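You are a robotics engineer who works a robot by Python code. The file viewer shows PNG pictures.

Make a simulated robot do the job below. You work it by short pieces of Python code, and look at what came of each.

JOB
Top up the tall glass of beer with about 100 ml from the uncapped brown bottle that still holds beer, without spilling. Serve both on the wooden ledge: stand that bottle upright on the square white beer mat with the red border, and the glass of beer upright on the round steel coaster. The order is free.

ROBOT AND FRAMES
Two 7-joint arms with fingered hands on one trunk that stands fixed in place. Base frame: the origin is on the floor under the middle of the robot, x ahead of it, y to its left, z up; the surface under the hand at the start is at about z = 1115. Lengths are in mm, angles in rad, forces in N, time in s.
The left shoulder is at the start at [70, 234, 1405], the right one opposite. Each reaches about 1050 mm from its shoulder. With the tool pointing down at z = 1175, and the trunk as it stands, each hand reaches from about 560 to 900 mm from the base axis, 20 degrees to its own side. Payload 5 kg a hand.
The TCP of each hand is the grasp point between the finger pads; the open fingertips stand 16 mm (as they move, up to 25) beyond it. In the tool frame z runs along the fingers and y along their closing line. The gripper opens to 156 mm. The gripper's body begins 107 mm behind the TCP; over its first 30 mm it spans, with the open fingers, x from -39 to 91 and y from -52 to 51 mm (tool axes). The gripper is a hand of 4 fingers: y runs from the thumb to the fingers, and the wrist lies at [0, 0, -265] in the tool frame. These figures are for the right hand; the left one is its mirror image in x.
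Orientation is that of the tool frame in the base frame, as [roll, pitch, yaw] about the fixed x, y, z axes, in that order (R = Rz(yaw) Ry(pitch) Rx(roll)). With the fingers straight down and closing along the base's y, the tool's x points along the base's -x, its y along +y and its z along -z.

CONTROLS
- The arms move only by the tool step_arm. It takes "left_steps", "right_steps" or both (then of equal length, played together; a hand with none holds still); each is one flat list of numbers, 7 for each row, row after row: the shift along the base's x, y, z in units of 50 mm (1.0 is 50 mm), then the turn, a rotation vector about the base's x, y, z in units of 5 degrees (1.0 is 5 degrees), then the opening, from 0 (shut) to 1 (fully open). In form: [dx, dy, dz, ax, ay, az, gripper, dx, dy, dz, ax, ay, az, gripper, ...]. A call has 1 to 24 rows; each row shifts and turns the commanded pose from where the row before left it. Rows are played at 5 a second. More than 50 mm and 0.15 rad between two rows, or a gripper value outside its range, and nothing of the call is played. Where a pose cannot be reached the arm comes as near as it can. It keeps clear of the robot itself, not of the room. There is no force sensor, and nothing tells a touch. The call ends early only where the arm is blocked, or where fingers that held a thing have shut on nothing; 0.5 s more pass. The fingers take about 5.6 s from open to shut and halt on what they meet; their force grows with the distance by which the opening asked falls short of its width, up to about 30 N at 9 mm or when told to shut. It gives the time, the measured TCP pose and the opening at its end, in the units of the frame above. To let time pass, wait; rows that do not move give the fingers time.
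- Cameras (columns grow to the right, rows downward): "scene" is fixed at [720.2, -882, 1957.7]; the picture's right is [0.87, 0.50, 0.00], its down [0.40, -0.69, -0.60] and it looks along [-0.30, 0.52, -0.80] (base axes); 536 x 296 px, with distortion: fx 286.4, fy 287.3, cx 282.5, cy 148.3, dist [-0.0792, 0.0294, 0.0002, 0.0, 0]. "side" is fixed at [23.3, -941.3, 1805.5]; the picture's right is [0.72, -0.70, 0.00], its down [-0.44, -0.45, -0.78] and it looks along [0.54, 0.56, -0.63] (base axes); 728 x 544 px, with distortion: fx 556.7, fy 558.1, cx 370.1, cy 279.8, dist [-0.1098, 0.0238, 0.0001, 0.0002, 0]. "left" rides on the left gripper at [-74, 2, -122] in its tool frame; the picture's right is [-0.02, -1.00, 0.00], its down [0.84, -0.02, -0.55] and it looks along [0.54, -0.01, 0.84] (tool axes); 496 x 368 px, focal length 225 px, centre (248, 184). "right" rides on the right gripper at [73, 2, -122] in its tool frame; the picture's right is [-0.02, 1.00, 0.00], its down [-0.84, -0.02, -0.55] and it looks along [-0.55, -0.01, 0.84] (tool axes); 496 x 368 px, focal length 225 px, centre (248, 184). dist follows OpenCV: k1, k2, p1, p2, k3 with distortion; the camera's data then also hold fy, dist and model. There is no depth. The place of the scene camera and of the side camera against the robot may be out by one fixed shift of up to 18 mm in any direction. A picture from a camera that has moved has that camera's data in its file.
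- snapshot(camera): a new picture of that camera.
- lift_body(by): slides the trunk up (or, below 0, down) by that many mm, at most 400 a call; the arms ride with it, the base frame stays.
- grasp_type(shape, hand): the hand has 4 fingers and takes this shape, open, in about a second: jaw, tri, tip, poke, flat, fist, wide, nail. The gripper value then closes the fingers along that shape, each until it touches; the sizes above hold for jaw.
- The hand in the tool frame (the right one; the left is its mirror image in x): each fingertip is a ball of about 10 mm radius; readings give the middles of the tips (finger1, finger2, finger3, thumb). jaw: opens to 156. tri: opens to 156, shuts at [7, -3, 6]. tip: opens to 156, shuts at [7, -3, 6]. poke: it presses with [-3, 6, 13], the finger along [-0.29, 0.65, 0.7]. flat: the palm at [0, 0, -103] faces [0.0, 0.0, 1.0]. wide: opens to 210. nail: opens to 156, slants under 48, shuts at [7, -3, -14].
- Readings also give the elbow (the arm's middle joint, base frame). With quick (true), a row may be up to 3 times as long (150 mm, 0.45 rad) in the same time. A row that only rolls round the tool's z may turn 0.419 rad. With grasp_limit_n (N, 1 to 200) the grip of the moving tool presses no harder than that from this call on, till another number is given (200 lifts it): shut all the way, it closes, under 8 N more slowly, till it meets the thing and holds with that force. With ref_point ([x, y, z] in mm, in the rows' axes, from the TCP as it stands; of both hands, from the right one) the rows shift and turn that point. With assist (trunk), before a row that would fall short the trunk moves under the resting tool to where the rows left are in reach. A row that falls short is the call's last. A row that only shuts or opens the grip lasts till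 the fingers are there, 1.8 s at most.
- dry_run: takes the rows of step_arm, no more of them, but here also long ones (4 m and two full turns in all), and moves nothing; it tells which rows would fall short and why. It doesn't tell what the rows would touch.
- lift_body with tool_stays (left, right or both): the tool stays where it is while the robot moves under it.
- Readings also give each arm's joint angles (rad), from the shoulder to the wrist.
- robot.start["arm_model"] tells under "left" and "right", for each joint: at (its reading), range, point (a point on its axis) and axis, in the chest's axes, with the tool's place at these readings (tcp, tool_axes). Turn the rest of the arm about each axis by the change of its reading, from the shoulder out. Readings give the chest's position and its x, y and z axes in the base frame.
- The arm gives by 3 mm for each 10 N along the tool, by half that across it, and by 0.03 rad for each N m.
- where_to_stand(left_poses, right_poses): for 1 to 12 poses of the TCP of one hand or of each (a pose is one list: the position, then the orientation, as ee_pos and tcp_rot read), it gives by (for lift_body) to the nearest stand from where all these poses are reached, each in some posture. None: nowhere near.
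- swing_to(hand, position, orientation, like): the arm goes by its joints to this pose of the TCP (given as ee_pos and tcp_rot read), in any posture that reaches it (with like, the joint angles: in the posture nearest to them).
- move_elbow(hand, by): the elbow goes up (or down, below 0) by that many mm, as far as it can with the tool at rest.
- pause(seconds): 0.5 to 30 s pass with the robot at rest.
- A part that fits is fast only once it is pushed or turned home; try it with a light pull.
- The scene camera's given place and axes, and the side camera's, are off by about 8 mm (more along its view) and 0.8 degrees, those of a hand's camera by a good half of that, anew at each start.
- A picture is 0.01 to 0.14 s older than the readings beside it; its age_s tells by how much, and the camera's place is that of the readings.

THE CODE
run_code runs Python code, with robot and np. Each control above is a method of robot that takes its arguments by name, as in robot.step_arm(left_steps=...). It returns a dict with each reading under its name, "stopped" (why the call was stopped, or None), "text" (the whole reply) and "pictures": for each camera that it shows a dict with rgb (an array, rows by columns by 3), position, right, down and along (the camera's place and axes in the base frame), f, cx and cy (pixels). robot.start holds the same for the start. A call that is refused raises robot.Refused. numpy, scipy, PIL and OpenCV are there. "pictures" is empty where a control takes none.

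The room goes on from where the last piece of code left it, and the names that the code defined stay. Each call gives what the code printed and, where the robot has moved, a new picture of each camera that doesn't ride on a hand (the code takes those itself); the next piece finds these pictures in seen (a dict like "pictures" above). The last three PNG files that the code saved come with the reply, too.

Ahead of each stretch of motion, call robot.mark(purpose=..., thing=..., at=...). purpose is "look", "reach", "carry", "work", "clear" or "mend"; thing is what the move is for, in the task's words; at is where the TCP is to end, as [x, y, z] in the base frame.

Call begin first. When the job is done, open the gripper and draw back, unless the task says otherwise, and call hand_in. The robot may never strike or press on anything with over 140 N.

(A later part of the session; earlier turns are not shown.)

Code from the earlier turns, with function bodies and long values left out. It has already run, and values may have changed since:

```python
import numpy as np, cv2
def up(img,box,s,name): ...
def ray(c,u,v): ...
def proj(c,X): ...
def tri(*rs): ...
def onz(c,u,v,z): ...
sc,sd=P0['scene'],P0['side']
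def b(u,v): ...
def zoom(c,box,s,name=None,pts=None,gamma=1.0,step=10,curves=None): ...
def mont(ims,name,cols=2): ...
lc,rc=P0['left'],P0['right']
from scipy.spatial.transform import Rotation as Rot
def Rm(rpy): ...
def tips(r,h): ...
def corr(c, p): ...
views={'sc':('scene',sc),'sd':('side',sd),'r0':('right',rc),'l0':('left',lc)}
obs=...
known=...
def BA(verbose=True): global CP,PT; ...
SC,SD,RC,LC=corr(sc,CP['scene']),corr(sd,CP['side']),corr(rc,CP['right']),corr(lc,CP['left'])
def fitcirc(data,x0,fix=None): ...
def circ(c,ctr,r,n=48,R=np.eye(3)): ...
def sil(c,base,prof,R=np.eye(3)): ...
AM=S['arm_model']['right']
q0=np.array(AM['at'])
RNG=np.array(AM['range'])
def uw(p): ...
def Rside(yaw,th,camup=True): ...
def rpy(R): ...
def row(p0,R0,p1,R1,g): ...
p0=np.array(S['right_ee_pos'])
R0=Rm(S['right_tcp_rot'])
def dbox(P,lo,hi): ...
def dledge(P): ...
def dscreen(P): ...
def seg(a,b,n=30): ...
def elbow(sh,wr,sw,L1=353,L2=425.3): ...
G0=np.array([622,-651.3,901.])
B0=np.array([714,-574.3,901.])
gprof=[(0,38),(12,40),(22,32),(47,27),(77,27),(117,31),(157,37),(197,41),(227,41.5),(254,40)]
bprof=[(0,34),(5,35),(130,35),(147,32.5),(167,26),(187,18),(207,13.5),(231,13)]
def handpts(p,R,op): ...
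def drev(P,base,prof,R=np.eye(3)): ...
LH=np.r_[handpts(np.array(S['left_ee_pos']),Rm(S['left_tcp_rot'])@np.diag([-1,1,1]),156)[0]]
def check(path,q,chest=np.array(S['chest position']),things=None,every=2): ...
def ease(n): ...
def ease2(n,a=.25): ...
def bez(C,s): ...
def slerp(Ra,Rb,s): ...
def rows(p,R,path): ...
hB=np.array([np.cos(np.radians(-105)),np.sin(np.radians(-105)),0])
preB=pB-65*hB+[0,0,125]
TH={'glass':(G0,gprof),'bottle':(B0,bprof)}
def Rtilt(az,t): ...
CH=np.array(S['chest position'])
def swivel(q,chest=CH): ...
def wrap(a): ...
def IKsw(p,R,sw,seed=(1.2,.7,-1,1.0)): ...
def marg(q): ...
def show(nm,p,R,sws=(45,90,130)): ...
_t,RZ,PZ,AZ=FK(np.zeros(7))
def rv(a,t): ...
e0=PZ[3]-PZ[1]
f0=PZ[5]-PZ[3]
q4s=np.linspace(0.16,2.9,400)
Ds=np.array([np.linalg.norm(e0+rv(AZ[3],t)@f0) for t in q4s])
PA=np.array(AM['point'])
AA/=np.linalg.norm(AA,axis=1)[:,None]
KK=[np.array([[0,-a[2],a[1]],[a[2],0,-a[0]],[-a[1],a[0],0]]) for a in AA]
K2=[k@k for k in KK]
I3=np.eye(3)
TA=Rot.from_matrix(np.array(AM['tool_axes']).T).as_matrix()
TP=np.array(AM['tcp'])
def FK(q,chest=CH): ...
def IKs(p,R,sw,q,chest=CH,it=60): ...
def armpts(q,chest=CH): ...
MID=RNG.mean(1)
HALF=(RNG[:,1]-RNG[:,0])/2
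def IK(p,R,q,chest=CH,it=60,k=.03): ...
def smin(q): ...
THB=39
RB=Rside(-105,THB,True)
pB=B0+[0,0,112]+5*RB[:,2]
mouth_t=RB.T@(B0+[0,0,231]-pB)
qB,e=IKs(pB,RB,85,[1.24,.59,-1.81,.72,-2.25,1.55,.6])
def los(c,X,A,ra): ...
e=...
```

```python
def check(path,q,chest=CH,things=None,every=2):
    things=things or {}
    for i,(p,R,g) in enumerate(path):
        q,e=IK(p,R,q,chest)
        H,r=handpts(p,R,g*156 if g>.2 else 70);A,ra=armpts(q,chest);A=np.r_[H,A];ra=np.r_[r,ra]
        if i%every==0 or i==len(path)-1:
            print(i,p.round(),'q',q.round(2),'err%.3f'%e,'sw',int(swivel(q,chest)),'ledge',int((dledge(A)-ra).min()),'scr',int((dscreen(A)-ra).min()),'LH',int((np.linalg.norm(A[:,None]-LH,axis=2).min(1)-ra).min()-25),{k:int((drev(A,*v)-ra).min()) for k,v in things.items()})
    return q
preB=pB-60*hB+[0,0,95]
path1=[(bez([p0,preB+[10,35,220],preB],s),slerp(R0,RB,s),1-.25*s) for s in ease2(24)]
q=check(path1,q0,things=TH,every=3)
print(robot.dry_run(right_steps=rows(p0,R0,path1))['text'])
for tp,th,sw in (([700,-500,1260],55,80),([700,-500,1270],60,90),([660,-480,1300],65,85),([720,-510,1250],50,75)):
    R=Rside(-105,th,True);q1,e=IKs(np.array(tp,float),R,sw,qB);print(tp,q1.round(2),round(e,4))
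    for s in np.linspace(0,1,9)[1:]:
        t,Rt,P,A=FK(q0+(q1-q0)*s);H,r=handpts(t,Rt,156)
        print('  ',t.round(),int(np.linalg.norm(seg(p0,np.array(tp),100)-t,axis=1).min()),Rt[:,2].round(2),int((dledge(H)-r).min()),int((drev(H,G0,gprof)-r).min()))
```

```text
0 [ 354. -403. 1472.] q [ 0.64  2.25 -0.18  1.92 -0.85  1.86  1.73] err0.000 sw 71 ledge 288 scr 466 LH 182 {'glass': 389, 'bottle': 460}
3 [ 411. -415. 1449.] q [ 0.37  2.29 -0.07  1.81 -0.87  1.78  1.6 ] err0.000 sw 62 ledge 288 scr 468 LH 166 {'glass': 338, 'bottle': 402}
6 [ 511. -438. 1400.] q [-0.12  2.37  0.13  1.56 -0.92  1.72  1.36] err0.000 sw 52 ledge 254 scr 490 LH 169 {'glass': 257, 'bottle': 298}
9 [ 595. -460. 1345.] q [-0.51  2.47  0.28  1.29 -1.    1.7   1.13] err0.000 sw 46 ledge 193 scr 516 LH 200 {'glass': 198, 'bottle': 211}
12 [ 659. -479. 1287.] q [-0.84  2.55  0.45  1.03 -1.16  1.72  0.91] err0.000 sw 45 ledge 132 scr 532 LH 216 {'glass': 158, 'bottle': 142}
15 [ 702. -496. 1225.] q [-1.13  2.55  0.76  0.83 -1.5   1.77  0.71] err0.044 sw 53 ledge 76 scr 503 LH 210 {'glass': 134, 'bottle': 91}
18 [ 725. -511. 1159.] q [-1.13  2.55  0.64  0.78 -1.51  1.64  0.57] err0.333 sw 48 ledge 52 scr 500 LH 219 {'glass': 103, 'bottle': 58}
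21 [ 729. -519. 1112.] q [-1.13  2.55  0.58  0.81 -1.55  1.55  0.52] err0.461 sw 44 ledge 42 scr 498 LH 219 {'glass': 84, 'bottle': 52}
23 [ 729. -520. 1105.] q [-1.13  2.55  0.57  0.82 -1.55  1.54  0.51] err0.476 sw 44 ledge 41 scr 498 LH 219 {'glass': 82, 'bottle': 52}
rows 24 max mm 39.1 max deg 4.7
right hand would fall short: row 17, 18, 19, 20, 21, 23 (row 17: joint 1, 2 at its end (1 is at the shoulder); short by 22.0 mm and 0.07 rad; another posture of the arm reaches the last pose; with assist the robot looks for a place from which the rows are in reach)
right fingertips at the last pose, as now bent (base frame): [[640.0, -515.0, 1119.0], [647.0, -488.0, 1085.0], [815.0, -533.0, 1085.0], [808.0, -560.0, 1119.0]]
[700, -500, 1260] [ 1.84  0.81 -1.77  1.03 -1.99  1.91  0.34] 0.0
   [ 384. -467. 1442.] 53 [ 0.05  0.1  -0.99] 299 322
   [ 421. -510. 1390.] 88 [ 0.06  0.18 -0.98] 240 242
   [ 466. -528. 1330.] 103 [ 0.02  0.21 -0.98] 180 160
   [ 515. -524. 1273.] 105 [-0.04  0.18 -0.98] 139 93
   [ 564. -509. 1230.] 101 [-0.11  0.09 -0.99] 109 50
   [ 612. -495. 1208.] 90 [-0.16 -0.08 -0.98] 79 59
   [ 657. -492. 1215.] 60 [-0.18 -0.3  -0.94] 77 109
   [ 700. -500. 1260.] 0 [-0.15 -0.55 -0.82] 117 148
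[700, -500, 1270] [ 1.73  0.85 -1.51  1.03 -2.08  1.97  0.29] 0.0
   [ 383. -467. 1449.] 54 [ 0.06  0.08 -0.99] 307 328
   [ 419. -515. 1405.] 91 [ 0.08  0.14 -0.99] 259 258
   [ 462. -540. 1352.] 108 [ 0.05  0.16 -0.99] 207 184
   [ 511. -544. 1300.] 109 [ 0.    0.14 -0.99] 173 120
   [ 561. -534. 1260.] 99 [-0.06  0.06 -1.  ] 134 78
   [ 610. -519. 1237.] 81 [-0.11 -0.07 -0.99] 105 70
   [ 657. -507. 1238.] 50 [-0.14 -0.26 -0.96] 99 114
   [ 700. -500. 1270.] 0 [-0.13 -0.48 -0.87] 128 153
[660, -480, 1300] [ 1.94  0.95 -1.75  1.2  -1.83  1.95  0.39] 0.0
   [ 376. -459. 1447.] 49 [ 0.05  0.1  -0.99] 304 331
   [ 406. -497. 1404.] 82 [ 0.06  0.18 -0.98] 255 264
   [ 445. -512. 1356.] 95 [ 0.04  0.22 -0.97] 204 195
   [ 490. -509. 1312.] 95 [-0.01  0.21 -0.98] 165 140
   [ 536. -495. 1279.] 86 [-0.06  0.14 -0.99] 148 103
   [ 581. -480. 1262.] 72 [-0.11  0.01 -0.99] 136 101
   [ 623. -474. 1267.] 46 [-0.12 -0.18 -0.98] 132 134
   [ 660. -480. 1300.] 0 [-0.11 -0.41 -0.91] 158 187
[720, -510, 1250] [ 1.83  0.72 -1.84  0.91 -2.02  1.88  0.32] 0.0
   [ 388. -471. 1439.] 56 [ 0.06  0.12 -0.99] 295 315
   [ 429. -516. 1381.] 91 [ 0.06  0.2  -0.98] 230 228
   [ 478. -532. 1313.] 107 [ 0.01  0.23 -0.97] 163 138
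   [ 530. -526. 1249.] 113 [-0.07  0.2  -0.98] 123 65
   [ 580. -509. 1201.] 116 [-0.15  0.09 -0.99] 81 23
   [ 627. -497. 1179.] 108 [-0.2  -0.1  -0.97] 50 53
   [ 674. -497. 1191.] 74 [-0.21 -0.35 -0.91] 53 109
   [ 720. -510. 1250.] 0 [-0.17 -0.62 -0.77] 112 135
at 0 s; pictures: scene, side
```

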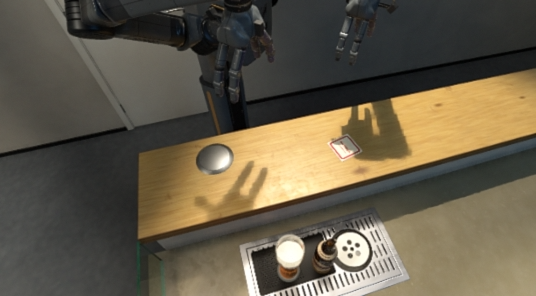

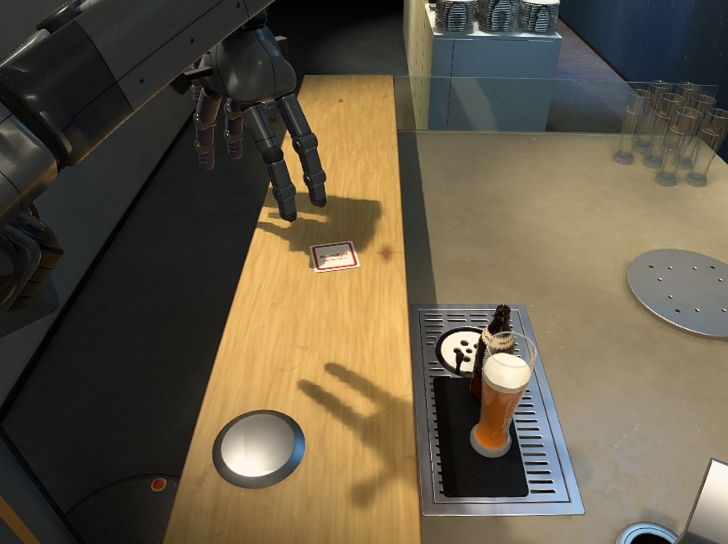

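```python
tp=np.array([690,-478,1268.]);R=Rside(-98,58,True);q1,e=IKs(tp,R,82,qB);print(q1.round(2),e)
cl=[]
for s in np.linspace(0,1,17):
    t,Rt,P,A=FK(q0+(q1-q0)*s);H,r=handpts(t,Rt,156);cl.append([t[2],(dledge(H)-r).min(),(drev(H,G0,gprof)-r).min()])
print(np.min(cl,0))
def st(r):
    global cur,pc,Rc,qc,chc
    cur=r;pc=np.array(r['right_ee_pos']);Rc=Rm(r['right_tcp_rot']);qc=np.array(r['right_joint angles']);chc=np.array(r['chest position'])
    print('t',r['t'],'stopped',r['stopped'],'p',pc,'rpy',r['right_tcp_rot'],'w',r['right_gripper_width'],'q',qc,'sw',int(swivel(qc,chc)),'chest',chc,'tips',r['right_fingertips'])
assert np.min(cl,0)[2]>50
robot.mark(purpose='reach',thing='uncapped brown bottle',at=[float(x) for x in pB.round()])
r=robot.swing_to(hand='right',position=tp.tolist(),orientation=rpy(R).tolist(),like=q1.tolist());st(r);print(r['text'])
def snap(n): return robot.snapshot(camera=n)['pictures'][n]
r1=snap('right');R1c=corr(r1,CP['right'])
zoom(R1c,(0,0,496,368),2.7,'r.png',curves=sil(R1c,G0,gprof)+sil(R1c,B0,bprof),gamma=.7,step=20)
```

```text
[ 1.87  0.88 -1.75  1.18 -1.95  1.89  0.31] 2.155836705874184e-06
[1226.32942868   91.55739321   75.37190419]
t 4.6 stopped None p [ 689.7 -479.2 1267.8] rpy [3.139, -0.556, -1.708] w 155.9 q [ 1.85   0.878 -1.719  1.168 -1.969  1.904  0.297] sw 83 chest [  -0.    -0.7 1403.6] tips [[21.2, 87.0, 6.5], [-21.9, 87.2, 6.0], [-21.9, -86.8, 5.5], [22.4, -87.2, 6.1]]
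t: 4.6
left_ee_pos: [532.6, -52.8, 1419.5]
left_tcp_rot: [3.141, -0.001, -3.14]
left_gripper_width: 156.1
left_shape: jaw
left_fingertips: [[-21.4, 88.2, 5.7], [22.1, 88.0, 5.8], [22.6, -87.8, 5.7], [-22.5, -87.8, 5.5]]
left_joint angles: [1.892, 0.316, -1.337, 1.351, -1.328, 1.953, -0.452]
left_elbow: [394.3, 314.2, 1518.0]
right_ee_pos: [689.7, -479.2, 1267.8]
right_tcp_rot: [3.139, -0.556, -1.708]
right_gripper_width: 155.9
right_shape: jaw
right_fingertips: [[21.2, 87.0, 6.5], [-21.9, 87.2, 6.0], [-21.9, -86.8, 5.5], [22.4, -87.2, 6.1]]
right_joint angles: [1.85, 0.878, -1.719, 1.168, -1.969, 1.904, 0.297]
right_elbow: [312.7, -483.3, 1466.5]
trunk travel left (down, up): [-791.0, 149.0]
chest position: [-0.0, -0.7, 1403.6]
chest axes: [[1.0, 0.0, -0.0003], [0.0, 1.0, 0.0], [0.0003, 0.0, 1.0]]
at 5 s; pictures: scene, side, r.png
```

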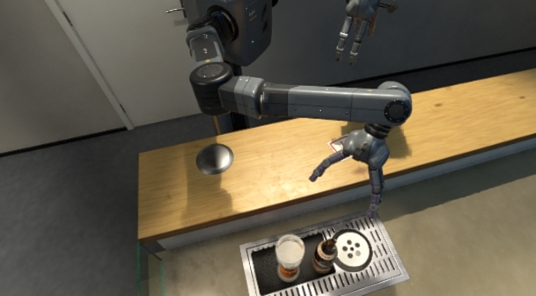

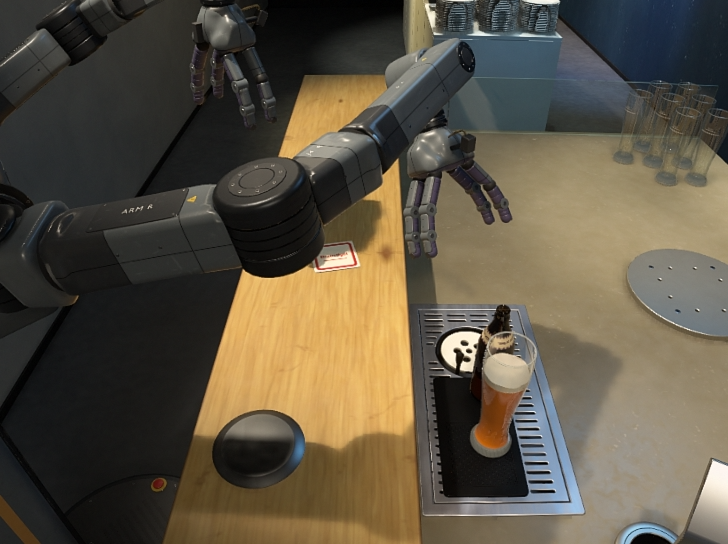

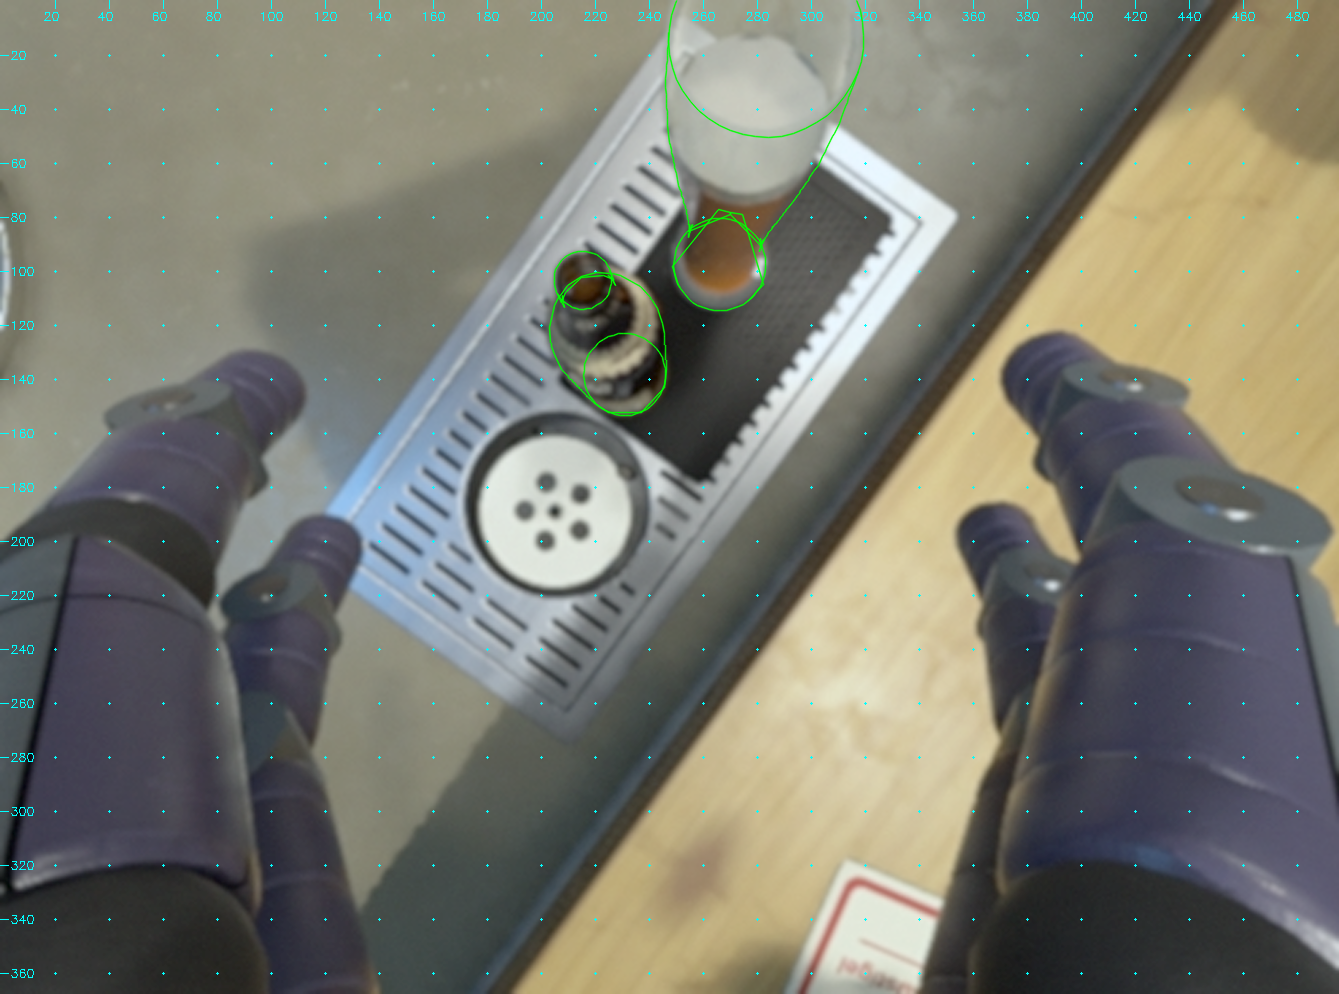

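```python
tr1=tips(cur,'right');s1=corr(seen['side'],CP['side']);c1=corr(seen['scene'],CP['scene'])
campts=pc+np.array([[73,2,-122],[91,0,-107],[0,0,-265]])@Rc.T
mont([zoom(s1,(390,110,520,265),5,pts=proj(s1,np.r_[tr1,campts]),gamma=.6),zoom(c1,(295,75,425,230),5,pts=proj(c1,np.r_[tr1,campts]),gamma=.6)],'m1.png')
zoom(R1c,(180,0,370,215),6,'m2.png',pts=proj(R1c,[PT[k] for k in('t1','rin','b1','b3','btop')]),gamma=.7)
print(proj(s1,tr1).round(1),proj(c1,tr1).round(1),proj(R1c,[PT[k] for k in('t1','rin','b1','b3','btop','mC')]).round(1))
Rs=Rc.copy()
ss=ease2(18)
path2=[(bez([pc,pB-70*hB+[0,0,130],pB-38*hB+[0,0,45],pB],s),slerp(Rs,RB,np.sin(min(1,s/.7)*np.pi/2)),1-.3*min(1,(i+1)/10)) for i,s in enumerate(ss)]
q=check(path2,qc,chc,things=TH,every=1)
```

```text
[[431.6 251.6]
 [416.  252. ]
 [488.6 218.5]
 [506.  216.9]] [[311.9 178.5]
 [318.2 173.4]
 [372.9 206.8]
 [368.7 214.2]] [[354.2  80.4]
 [205.2 189.3]
 [331.1  82.9]
 [258.3 182.3]
 [215.8 102.9]
 [312.8 316.6]]
0 [ 690. -480. 1266.] q [ 1.86  0.87 -1.75  1.16 -1.95  1.89  0.3 ] err0.000 sw 81 ledge 122 scr 418 LH 178 {'glass': 158, 'bottle': 144}
1 [ 693. -482. 1256.] q [ 1.87  0.86 -1.79  1.15 -1.95  1.87  0.31] err0.000 sw 80 ledge 113 scr 422 LH 179 {'glass': 150, 'bottle': 135}
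2 [ 699. -487. 1239.] q [ 1.86  0.83 -1.83  1.12 -1.95  1.85  0.33] err0.000 sw 77 ledge 96 scr 427 LH 181 {'glass': 136, 'bottle': 120}
3 [ 705. -493. 1215.] q [ 1.83  0.79 -1.87  1.08 -1.97  1.82  0.36] err0.000 sw 74 ledge 76 scr 432 LH 186 {'glass': 119, 'bottle': 101}
4 [ 710. -499. 1191.] q [ 1.8   0.75 -1.91  1.03 -1.98  1.8   0.38] err0.000 sw 72 ledge 59 scr 437 LH 192 {'glass': 104, 'bottle': 82}
5 [ 714. -506. 1169.] q [ 1.76  0.71 -1.94  0.98 -2.    1.78  0.4 ] err0.000 sw 69 ledge 49 scr 441 LH 201 {'glass': 92, 'bottle': 66}
6 [ 717. -513. 1147.] q [ 1.72  0.68 -1.96  0.92 -2.01  1.75  0.42] err0.000 sw 67 ledge 46 scr 445 LH 199 {'glass': 85, 'bottle': 53}
7 [ 719. -520. 1127.] q [ 1.68  0.64 -1.98  0.87 -2.03  1.73  0.43] err0.000 sw 65 ledge 43 scr 448 LH 197 {'glass': 78, 'bottle': 46}
8 [ 721. -527. 1108.] q [ 1.65  0.61 -1.99  0.82 -2.04  1.71  0.44] err0.000 sw 63 ledge 41 scr 449 LH 194 {'glass': 72, 'bottle': 42}
9 [ 721. -534. 1090.] q [ 1.61  0.59 -2.    0.77 -2.05  1.69  0.44] err0.000 sw 62 ledge 44 scr 450 LH 190 {'glass': 67, 'bottle': 37}
10 [ 721. -541. 1074.] q [ 1.58  0.57 -2.    0.73 -2.05  1.67  0.44] err0.000 sw 61 ledge 47 scr 449 LH 188 {'glass': 61, 'bottle': 30}
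11 [ 720. -548. 1058.] q [ 1.55  0.57 -2.    0.7  -2.06  1.64  0.44] err0.000 sw 60 ledge 44 scr 446 LH 189 {'glass': 56, 'bottle': 25}
12 [ 719. -555. 1044.] q [ 1.52  0.56 -1.99  0.67 -2.06  1.62  0.44] err0.000 sw 60 ledge 44 scr 443 LH 192 {'glass': 50, 'bottle': 21}
13 [ 717. -563. 1032.] q [ 1.5   0.56 -1.99  0.64 -2.07  1.6   0.43] err0.000 sw 59 ledge 47 scr 440 LH 194 {'glass': 44, 'bottle': 19}
14 [ 715. -570. 1021.] q [ 1.48  0.56 -1.98  0.62 -2.07  1.58  0.43] err0.000 sw 59 ledge 44 scr 438 LH 196 {'glass': 38, 'bottle': 19}
15 [ 714. -575. 1014.] q [ 1.46  0.56 -1.98  0.6  -2.08  1.56  0.43] err0.000 sw 59 ledge 40 scr 436 LH 197 {'glass': 34, 'bottle': 18}
16 [ 713. -577. 1011.] q [ 1.45  0.56 -1.97  0.6  -2.08  1.55  0.42] err0.000 sw 59 ledge 39 scr 434 LH 198 {'glass': 32, 'bottle': 15}
17 [ 713. -578. 1010.] q [ 1.45  0.56 -1.97  0.59 -2.09  1.55  0.42] err0.000 sw 59 ledge 38 scr 434 LH 199 {'glass': 31, 'bottle': 14}
at 5 s; pictures: m1.png, m2.png
```

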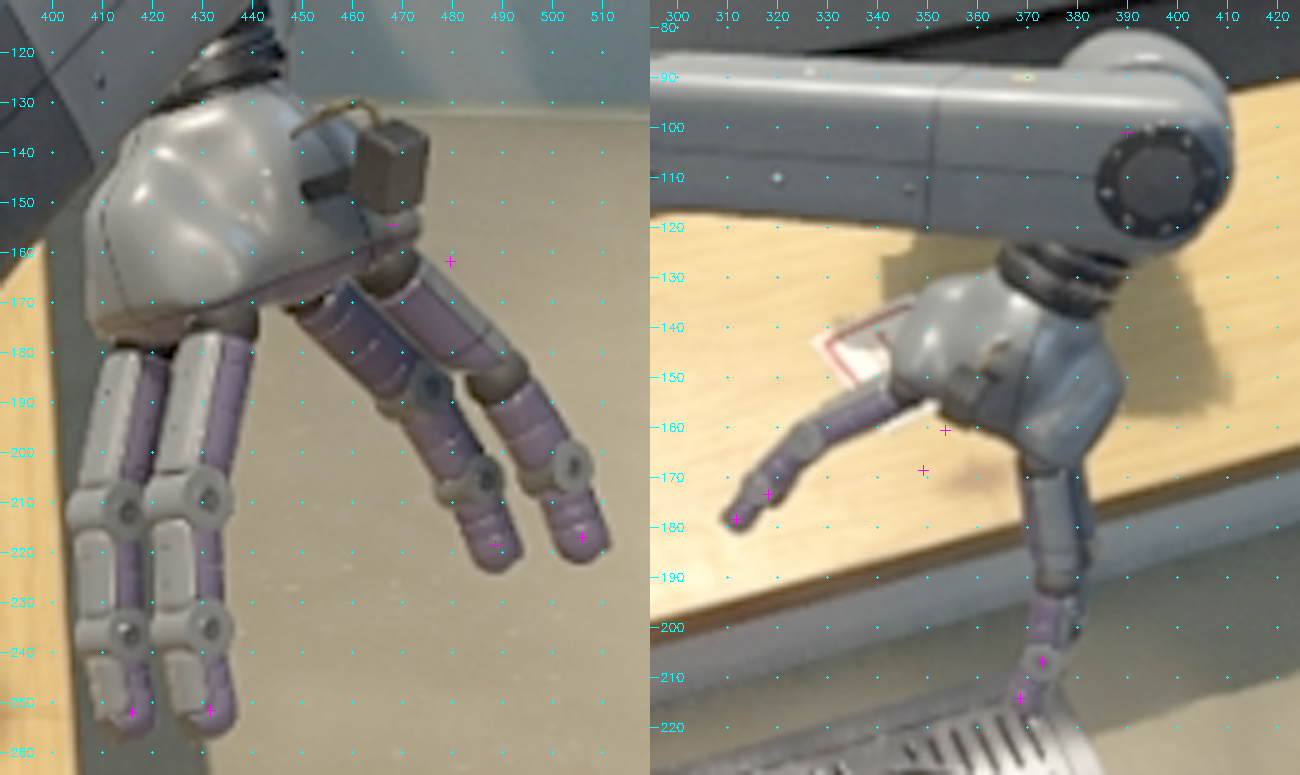

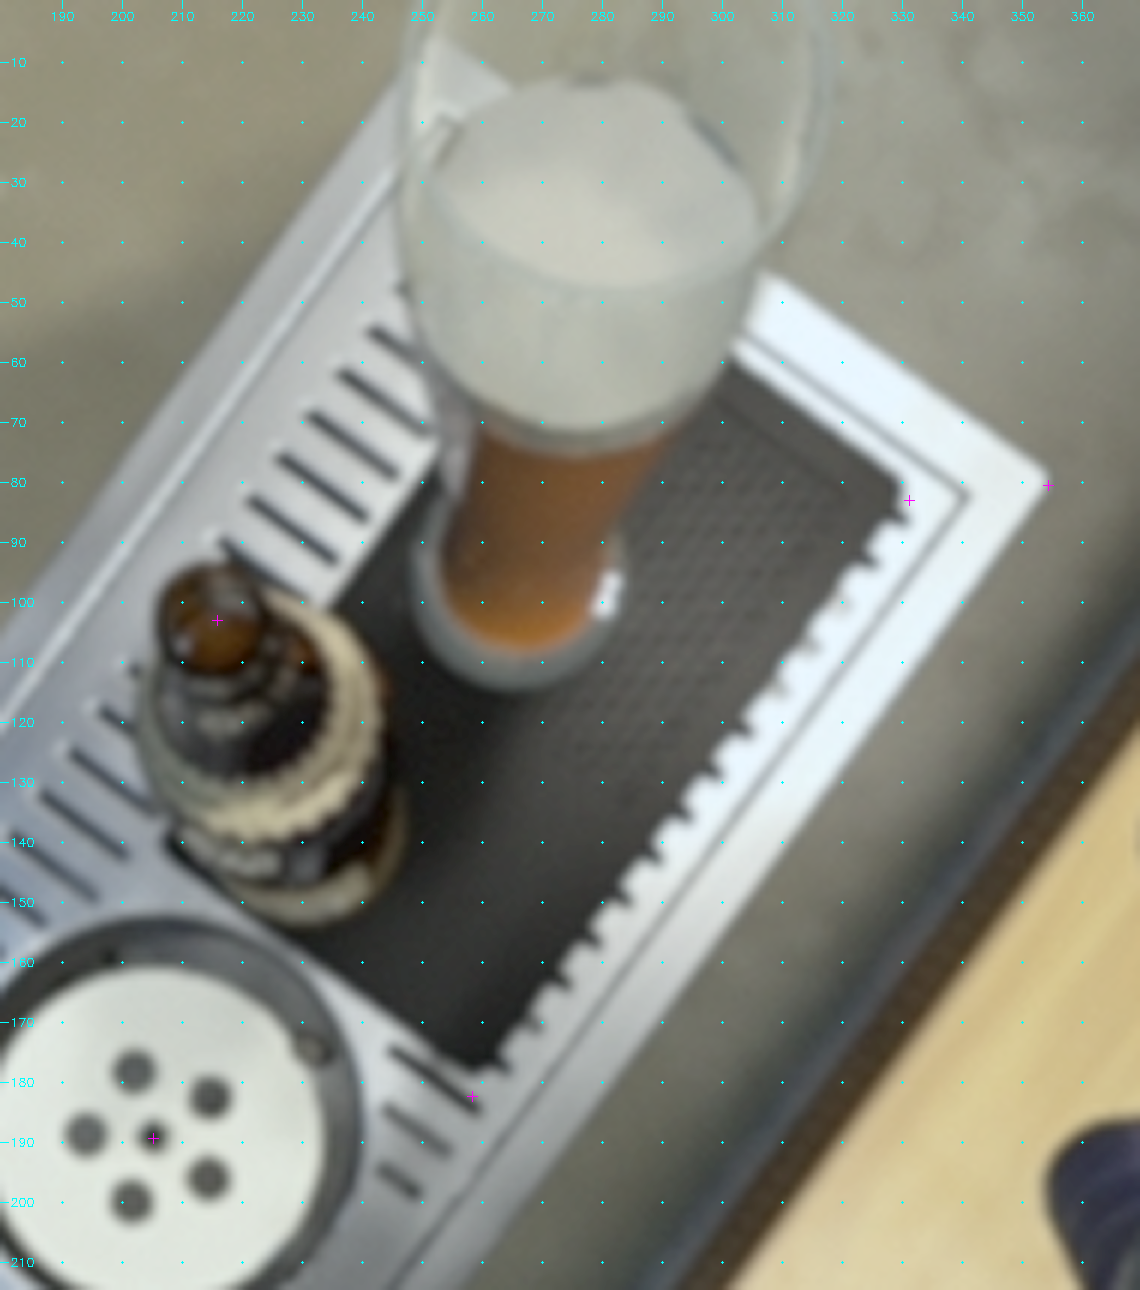

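```python
views['r1']=('right',r1)
obs['t1']['r1']=(355.2,79);obs['rin']['r1']=(205,189.1);obs['btop']['r1']=(215,103.3);obs['mC']['r1']=(312.6,317.5)
known+=[('sd',tr1[0],(431.5,251.5),1),('sd',tr1[1],(415.2,252),1),('sd',tr1[2],(488.8,218.8),1),('sd',tr1[3],(505.7,216.8),1),('sc',tr1[0],(312,178),.8),('sc',tr1[3],(369.3,213.7),.8)]
BA()
SC,SD,RC,R1c=corr(sc,CP['scene']),corr(sd,CP['side']),corr(rc,CP['right']),corr(r1,CP['right'])
rim=fitcirc([(SD,[(487.5,346),(490,338.5),(507,331.4),(520,333.7),(530,340.5),(536.3,352),(530,363),(515,366.5),(500,363)]),(SC,[(289,234),(304.3,247),(275.6,247),(280,237.5),(300,238.5)]),(RC,[(150,218),(140,215.7),(134,209),(160,215.3),(164,208)]),(R1c,[(247.7,14),(260,40.5),(282,48.5),(300,44.7),(316.5,12)])],[620,-655,1155,42]);print(rim)
print('bottle low',fitcirc([(R1c,[(247.5,137),(243,149),(232,154),(221,150)]),(SC,[(311.7,262),(315,270),(322,273.4)])],[714,-574,915,35],{2:915,3:35}))
B0=np.r_[PT['btop'][:2],PT['btop'][2]-231];G0=rim[0][:3]-[0,0,254];print(B0,G0)
assert np.linalg.norm(B0-[714,-574.3,901])<4
TH={'glass':(G0,gprof),'bottle':(B0,bprof)}
pB=B0+[0,0,108]+6*RB[:,2]
path2=[(bez([pc,pB-70*hB+[0,0,130],pB-38*hB+[0,0,45],pB],s),slerp(Rs,RB,np.sin(min(1,s/.7)*np.pi/2)),1-.33*min(1,(i+1)/12)) for i,s in enumerate(ss)]
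rr=rows(pc,Rc,path2);d=robot.dry_run(right_steps=rr)['text'];print(d)
if d.startswith('every'):
    robot.mark(purpose='reach',thing='uncapped brown bottle',at=[float(x) for x in pB.round()])
    st(robot.step_arm(right_steps=rr))
    r2=snap('right');R2c=corr(r2,CP['right'])
    zoom(R2c,(0,0,496,368),2.7,'r.png',curves=sil(R2c,G0,gprof)+sil(R2c,B0,bprof),gamma=.6,step=20)
```

```text
res b2 r0 [-0.2 -1.1]
  res btop r0 [1.  0.6]
scene [ 4.2 -1.5  5.9] [-0.49  0.68  0.78]
side [-4.2  1.1  6.8] [0.21 0.32 0.22]
right [ 2.6 -2.8  1.6] [ 0.01  0.22 -0.05]
left [-2.6  0.6  1.1] [-0.07 -0.1  -0.23]
mA [ 604.7 -158.  1115.8] [1.  1.1 1.3]
mB [ 683.3 -207.  1115.8] [1.5 1.4 1.3]
mC [ 633.8 -285.4 1115.8] [0.8 0.9 1.2]
mD [ 554.5 -235.3 1115.8] [1.  1.  1.3]
t1 [ 419.4 -660.5  898.4] [1.2 1.4 1.9]
t3 [1010.6 -473.7  898.4] [2.2 1.6 1.9]
t2 [ 620.2 -860.8  898.3] [1.9 1.8 1.9]
rin [ 791.2 -470.4  892.8] [1.5 1.1 3. ]
b1 [ 472.5 -662.2  898. ] [1.6 1.7 2.7]
b2 [ 581.  -770.5  898. ] [2.  1.6 2.7]
b3 [ 668.4 -467.3  898. ] [1.9 1.9 2.7]
knot [ 703.7 -288.5 1113.4] [1.8 1.7 2.5]
red [187.3 169.  256.2] [ 2.9  5.9 10.8]
led [ 187.8 -163.5  250.9] [ 3.8  3.9 17.7]
btop [ 714.2 -574.5 1131.7] [0.9 0.9 1.6]
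(array([ 622.4, -651.2, 1155.4,   39.1]), 0.88)
bottle low (array([ 713.1, -574.3,  915. ,   35. ]), 1.45)
[ 714.19402289 -574.52775653  900.67813013] [ 622.4 -651.2  901.4]
rows 18 max mm 26.3 max deg 3.0
every row is in reach
right fingertips at the last pose, as now bent (base frame): [[624.0, -573.0, 1018.0], [632.0, -546.0, 984.0], [800.0, -592.0, 985.0], [792.0, -618.0, 1019.0]]
t 8.4 stopped None p [ 712.6 -578.5 1003.2] rpy [3.14, -0.889, -1.829] w 100.4 q [ 1.41   0.564 -1.855  0.59  -2.182  1.569  0.41 ] sw 63 chest [  -0.2   -0.9 1403.6] tips [[22.2, 60.9, 6.5], [-22.5, 60.9, 5.7], [-22.4, -61.3, 5.8], [21.8, -62.1, 6.4]]
at 8 s; pictures: scene, side, r.png
```

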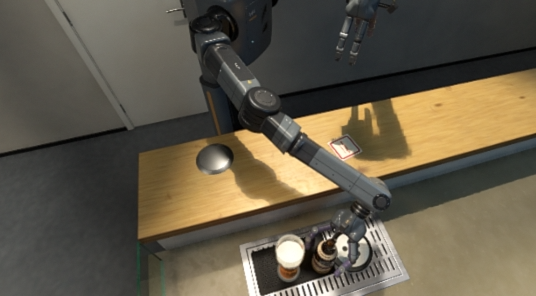

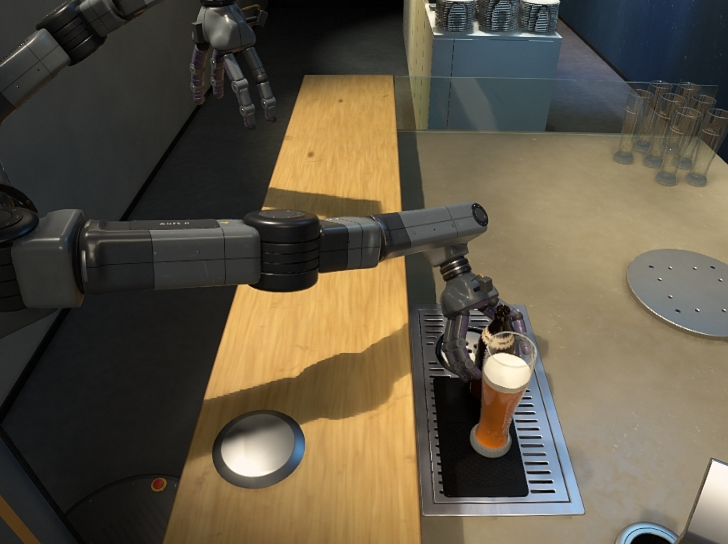

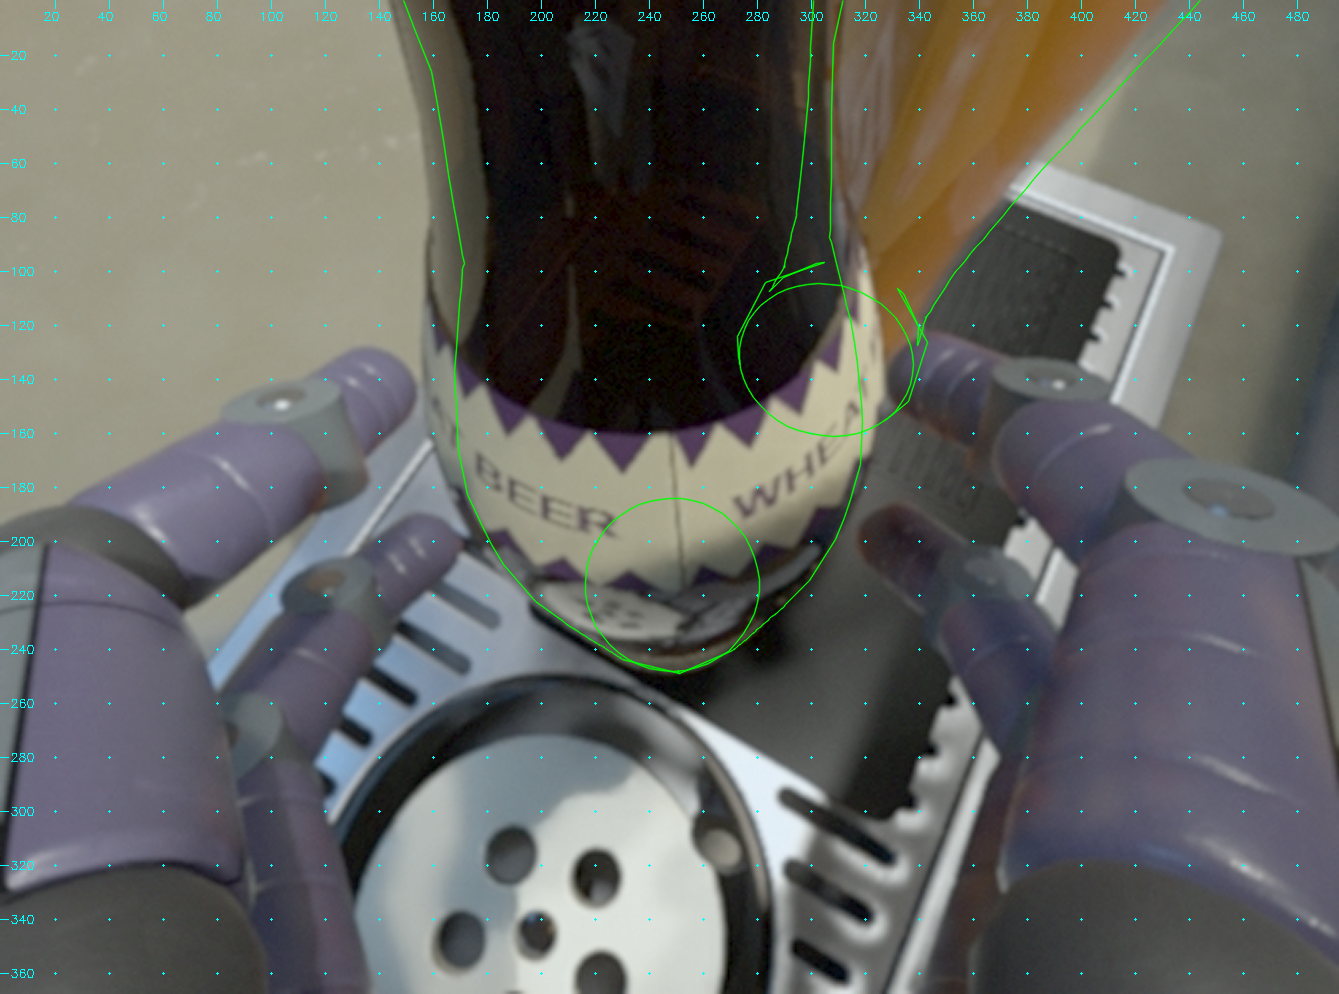

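```python
sd_before=seen['side'];sc_before=seen['scene']
d=-hB*3.5/50
st(robot.step_arm(right_steps=[d[0],d[1],0,0,0,0,0.55, d[0],d[1],0,0,0,0,0.5, 0,0,0,0,0,0,0]))
r3=snap('right');R3c=corr(r3,CP['right'])
zoom(R3c,(0,0,496,368),2.7,'r.png',curves=sil(R3c,B0,bprof),gamma=.6,step=20)
```

```text
t 11.3 stopped None p [ 715.8 -571.8 1004.2] rpy [3.137, -0.887, -1.828] w 54.3 q [ 1.412  0.559 -1.854  0.595 -2.18   1.578  0.417] sw 63 chest [   1.9   -0.7 1402.4] tips [[22.2, 37.9, 5.8], [-21.6, 39.1, 5.1], [-22.0, -34.4, 5.3], [22.4, -34.6, 6.7]]
at 11 s; pictures: scene, side, r.png
```

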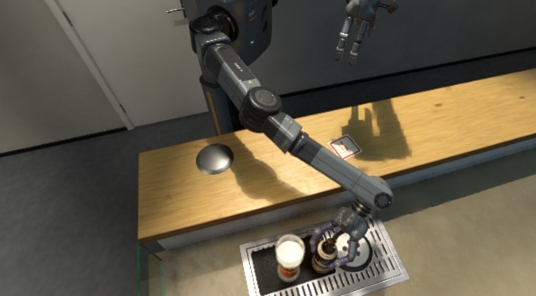

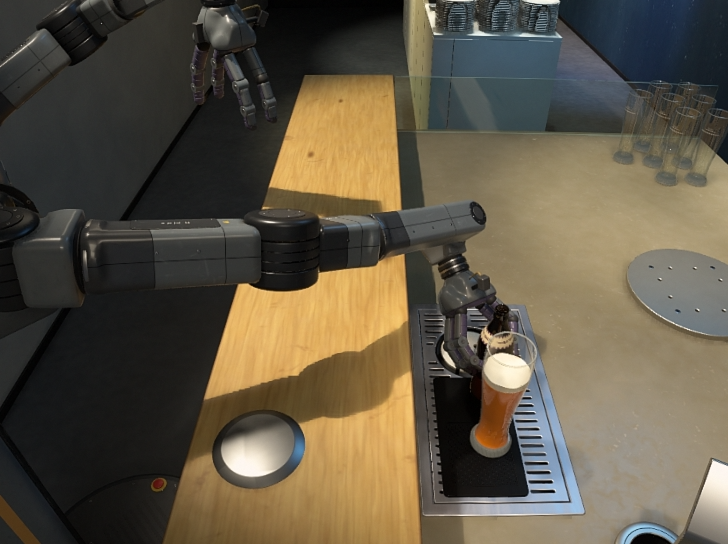

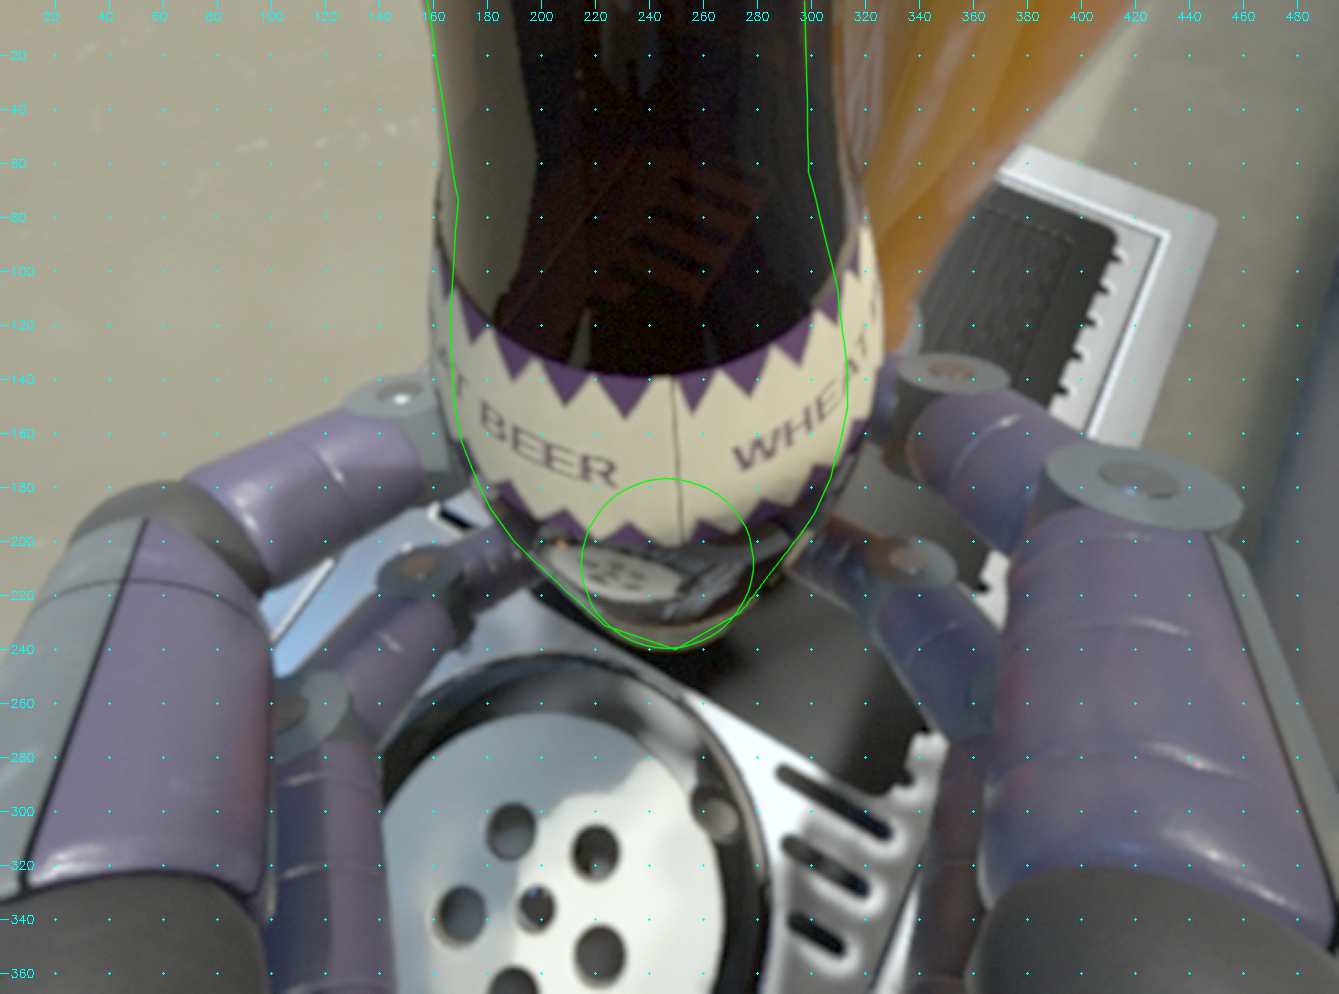

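```python
pg,Rg=pc.copy(),Rc.copy()
sd_grip=seen['side'];sc_grip=seen['scene']
pL=np.array([745,-598,1172.])
def Rz(d): return Rot.from_euler('z',d,degrees=True).as_matrix()
path3=[(bez([pc,pc+[0,0,70],pL-[10,-8,40],pL],s),Rz(-10*s*s)@Rc,0) for s in ease2(13,.35)]
q=check(path3,qc,chc,things={'glass':TH['glass']},every=3)
rr=rows(pc,Rc,path3);d=robot.dry_run(right_steps=rr)['text'];print(d)
if d.startswith('every'):
    robot.mark(purpose='carry',thing='uncapped brown bottle',at=pL.tolist())
    st(robot.step_arm(right_steps=rr))
    r4=snap('right');R4c=corr(r4,CP['right'])
    mont([zoom(R3c,(0,0,496,368),1.4,gamma=.6,step=40),zoom(R4c,(0,0,496,368),1.4,gamma=.6,step=40)],'r.png')
```

```text
0 [ 716. -572. 1006.] q [ 1.42  0.56 -1.86  0.6  -2.17  1.58  0.42] err0.000 sw 63 ledge 35 scr 430 LH 201 {'glass': 42}
3 [ 718. -574. 1049.] q [ 1.5   0.6  -1.89  0.66 -2.15  1.63  0.4 ] err0.000 sw 64 ledge 59 scr 431 LH 205 {'glass': 35}
6 [ 729. -584. 1109.] q [ 1.57  0.57 -1.9   0.59 -2.13  1.69  0.33] err0.000 sw 63 ledge 87 scr 451 LH 194 {'glass': 32}
9 [ 741. -595. 1157.] q [ 1.58  0.42 -1.9   0.26 -2.12  1.7   0.2 ] err0.000 sw 51 ledge 119 scr 479 LH 145 {'glass': 40}
12 [ 745. -598. 1172.] q [ 1.54  0.31 -1.1   0.05 -2.84  1.7   0.1 ] err0.060 sw 2 ledge 132 scr 483 LH 109 {'glass': 48}
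rows 13 max mm 21.3 max deg 1.7
right hand would fall short: row 12 (row 12: joint 4, 5 at its end (1 is at the shoulder); short by 5.0 mm and 0.017 rad; another posture of the arm reaches the last pose; with assist the robot looks for a place from which the rows are in reach)
right fingertips at the last pose, as now bent (base frame): [[702.0, -598.0, 1186.0], [713.0, -572.0, 1152.0], [780.0, -603.0, 1153.0], [767.0, -628.0, 1187.0]]
at 11 s; pictures: scene, side
```

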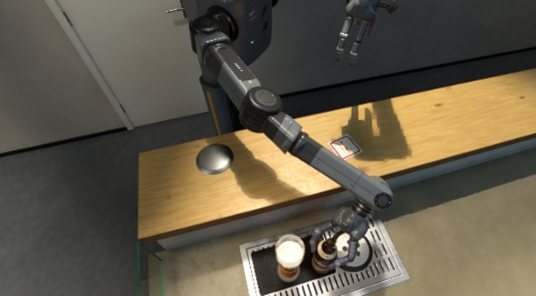

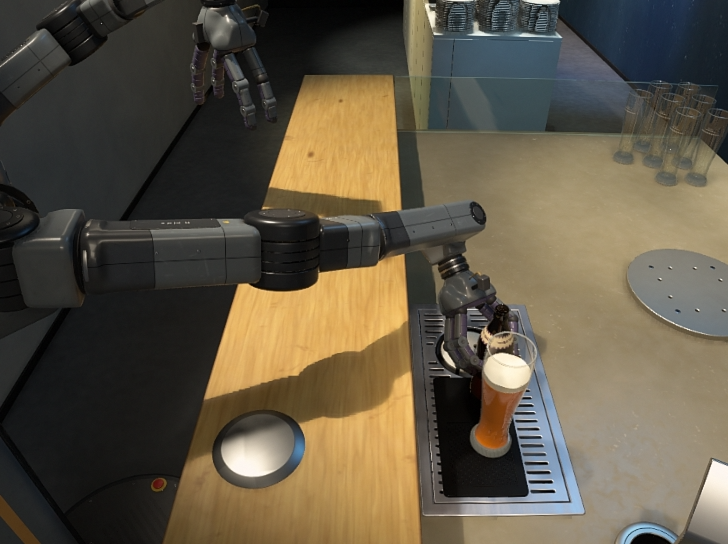

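```python
pL=np.array([724,-570,1175.])
path3=[(bez([pc,pc+[0,0,85],pL],s),Rc,0) for s in ease2(13,.35)]
q=check(path3,qc,chc,things={'glass':TH['glass']},every=4)
rr=rows(pc,Rc,path3);d=robot.dry_run(right_steps=rr)['text'];print(d)
if d.startswith('every'):
    robot.mark(purpose='carry',thing='uncapped brown bottle',at=pL.tolist())
    st(robot.step_arm(right_steps=rr))
    r4=snap('right');R4c=corr(r4,CP['right'])
    mont([zoom(R3c,(0,0,496,368),1.4,gamma=.6,step=40),zoom(R4c,(0,0,496,368),1.4,gamma=.6,step=40)],'r.png')
```

```text
0 [ 716. -572. 1006.] q [ 1.42  0.56 -1.86  0.6  -2.17  1.58  0.42] err0.000 sw 63 ledge 35 scr 430 LH 200 {'glass': 42}
4 [ 717. -572. 1061.] q [ 1.52  0.62 -1.9   0.72 -2.15  1.65  0.41] err0.000 sw 64 ledge 58 scr 428 LH 209 {'glass': 35}
8 [ 721. -571. 1137.] q [ 1.66  0.66 -1.94  0.79 -2.13  1.73  0.36] err0.000 sw 65 ledge 80 scr 439 LH 214 {'glass': 37}
12 [ 724. -570. 1175.] q [ 1.73  0.66 -1.97  0.8  -2.1   1.76  0.33] err0.000 sw 65 ledge 103 scr 450 LH 214 {'glass': 49}
rows 13 max mm 19.1 max deg 0.0
every row is in reach
right fingertips at the last pose, as now bent (base frame): [[682.0, -577.0, 1189.0], [688.0, -550.0, 1155.0], [760.0, -569.0, 1156.0], [751.0, -596.0, 1190.0]]
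t 14.1 stopped None p [ 722.8 -569.2 1177. ] rpy [3.14, -0.89, -1.83] w 54.3 q [ 1.682  0.677 -1.857  0.81  -2.196  1.792  0.312] sw 69 chest [   1.9   -0.8 1402.4] tips [[22.2, 37.9, 5.8], [-21.6, 39.1, 5.1], [-22.0, -34.4, 5.3], [22.4, -34.6, 6.7]]
at 14 s; pictures: scene, side, r.png
```

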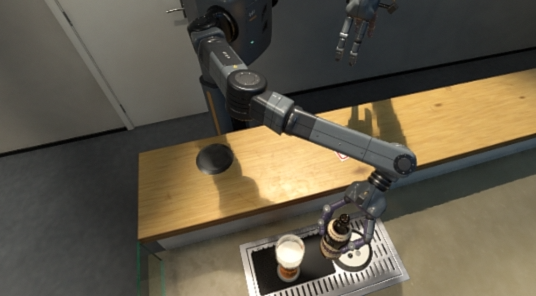

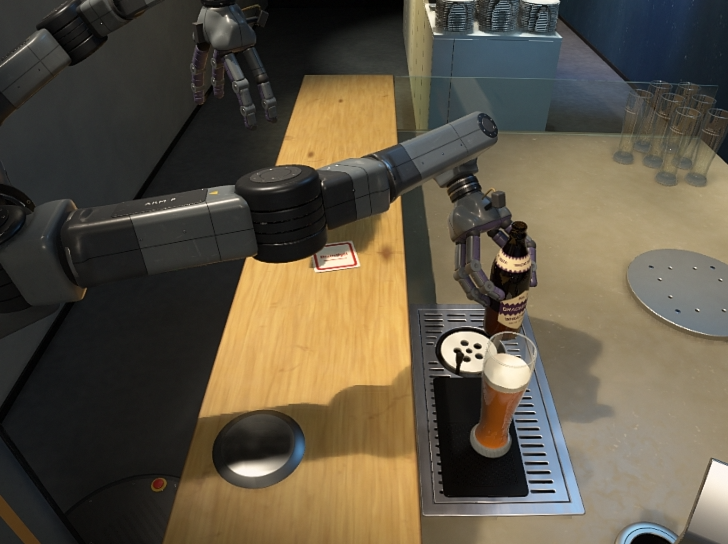

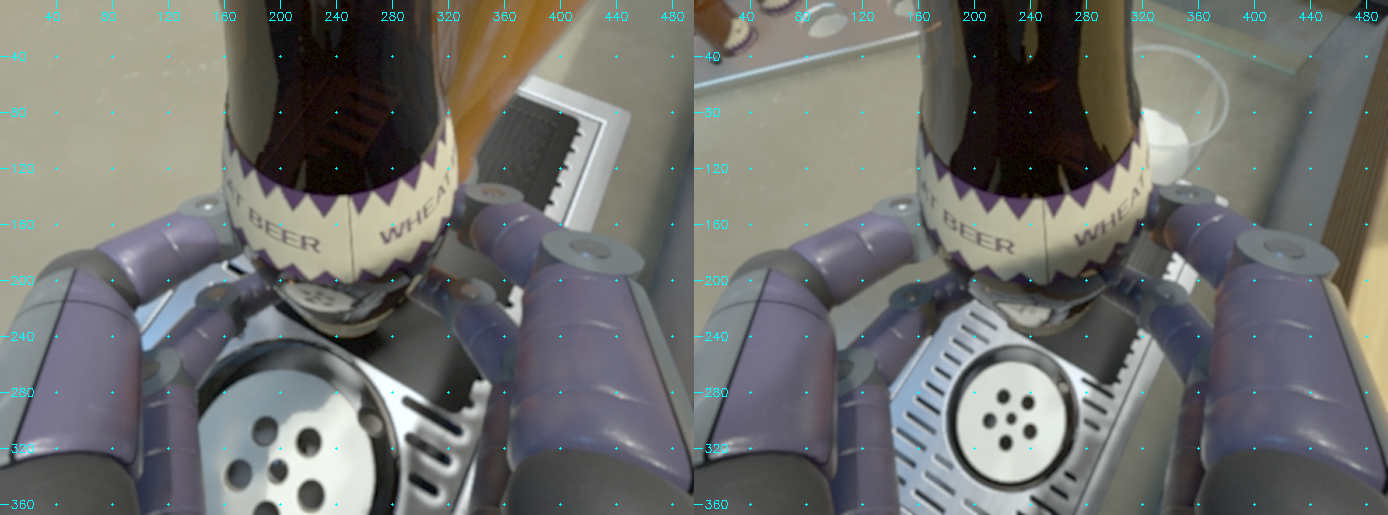

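```python
s4=corr(seen['side'],CP['side']);c4=corr(seen['scene'],CP['scene']);p4,Rr4=pc.copy(),Rc.copy()
Bb_t=Rg.T@(B0-pg);BR_t=Rg.T.copy()
Bb,BR=pc+Rc@Bb_t,Rc@BR_t
box=(470,212,548,348)
mont([zoom(s4,box,9,gamma=.5),zoom(s4,box,9,gamma=.5,curves=sil(s4,Bb,bprof,BR)+[circ(s4,Bb+[0,0,h],31) for h in(70,)])],'m1.png')
box=(310,205,366,267)
mont([zoom(c4,box,12,gamma=.6),zoom(c4,box,12,gamma=.6,curves=sil(c4,Bb,bprof,BR))],'m2.png')
mont([zoom(R4c,(0,0,170,80),4,gamma=.7,step=20),zoom(R2c,(140,0,340,260),3.4,gamma=.6,step=20),zoom(R3c,(140,0,340,260),3.4,gamma=.6,step=20),zoom(R4c,(140,0,340,260),3.4,gamma=.6,step=20)],'m3.png')
```

```text
at 14 s; pictures: m1.png, m2.png, m3.png
```

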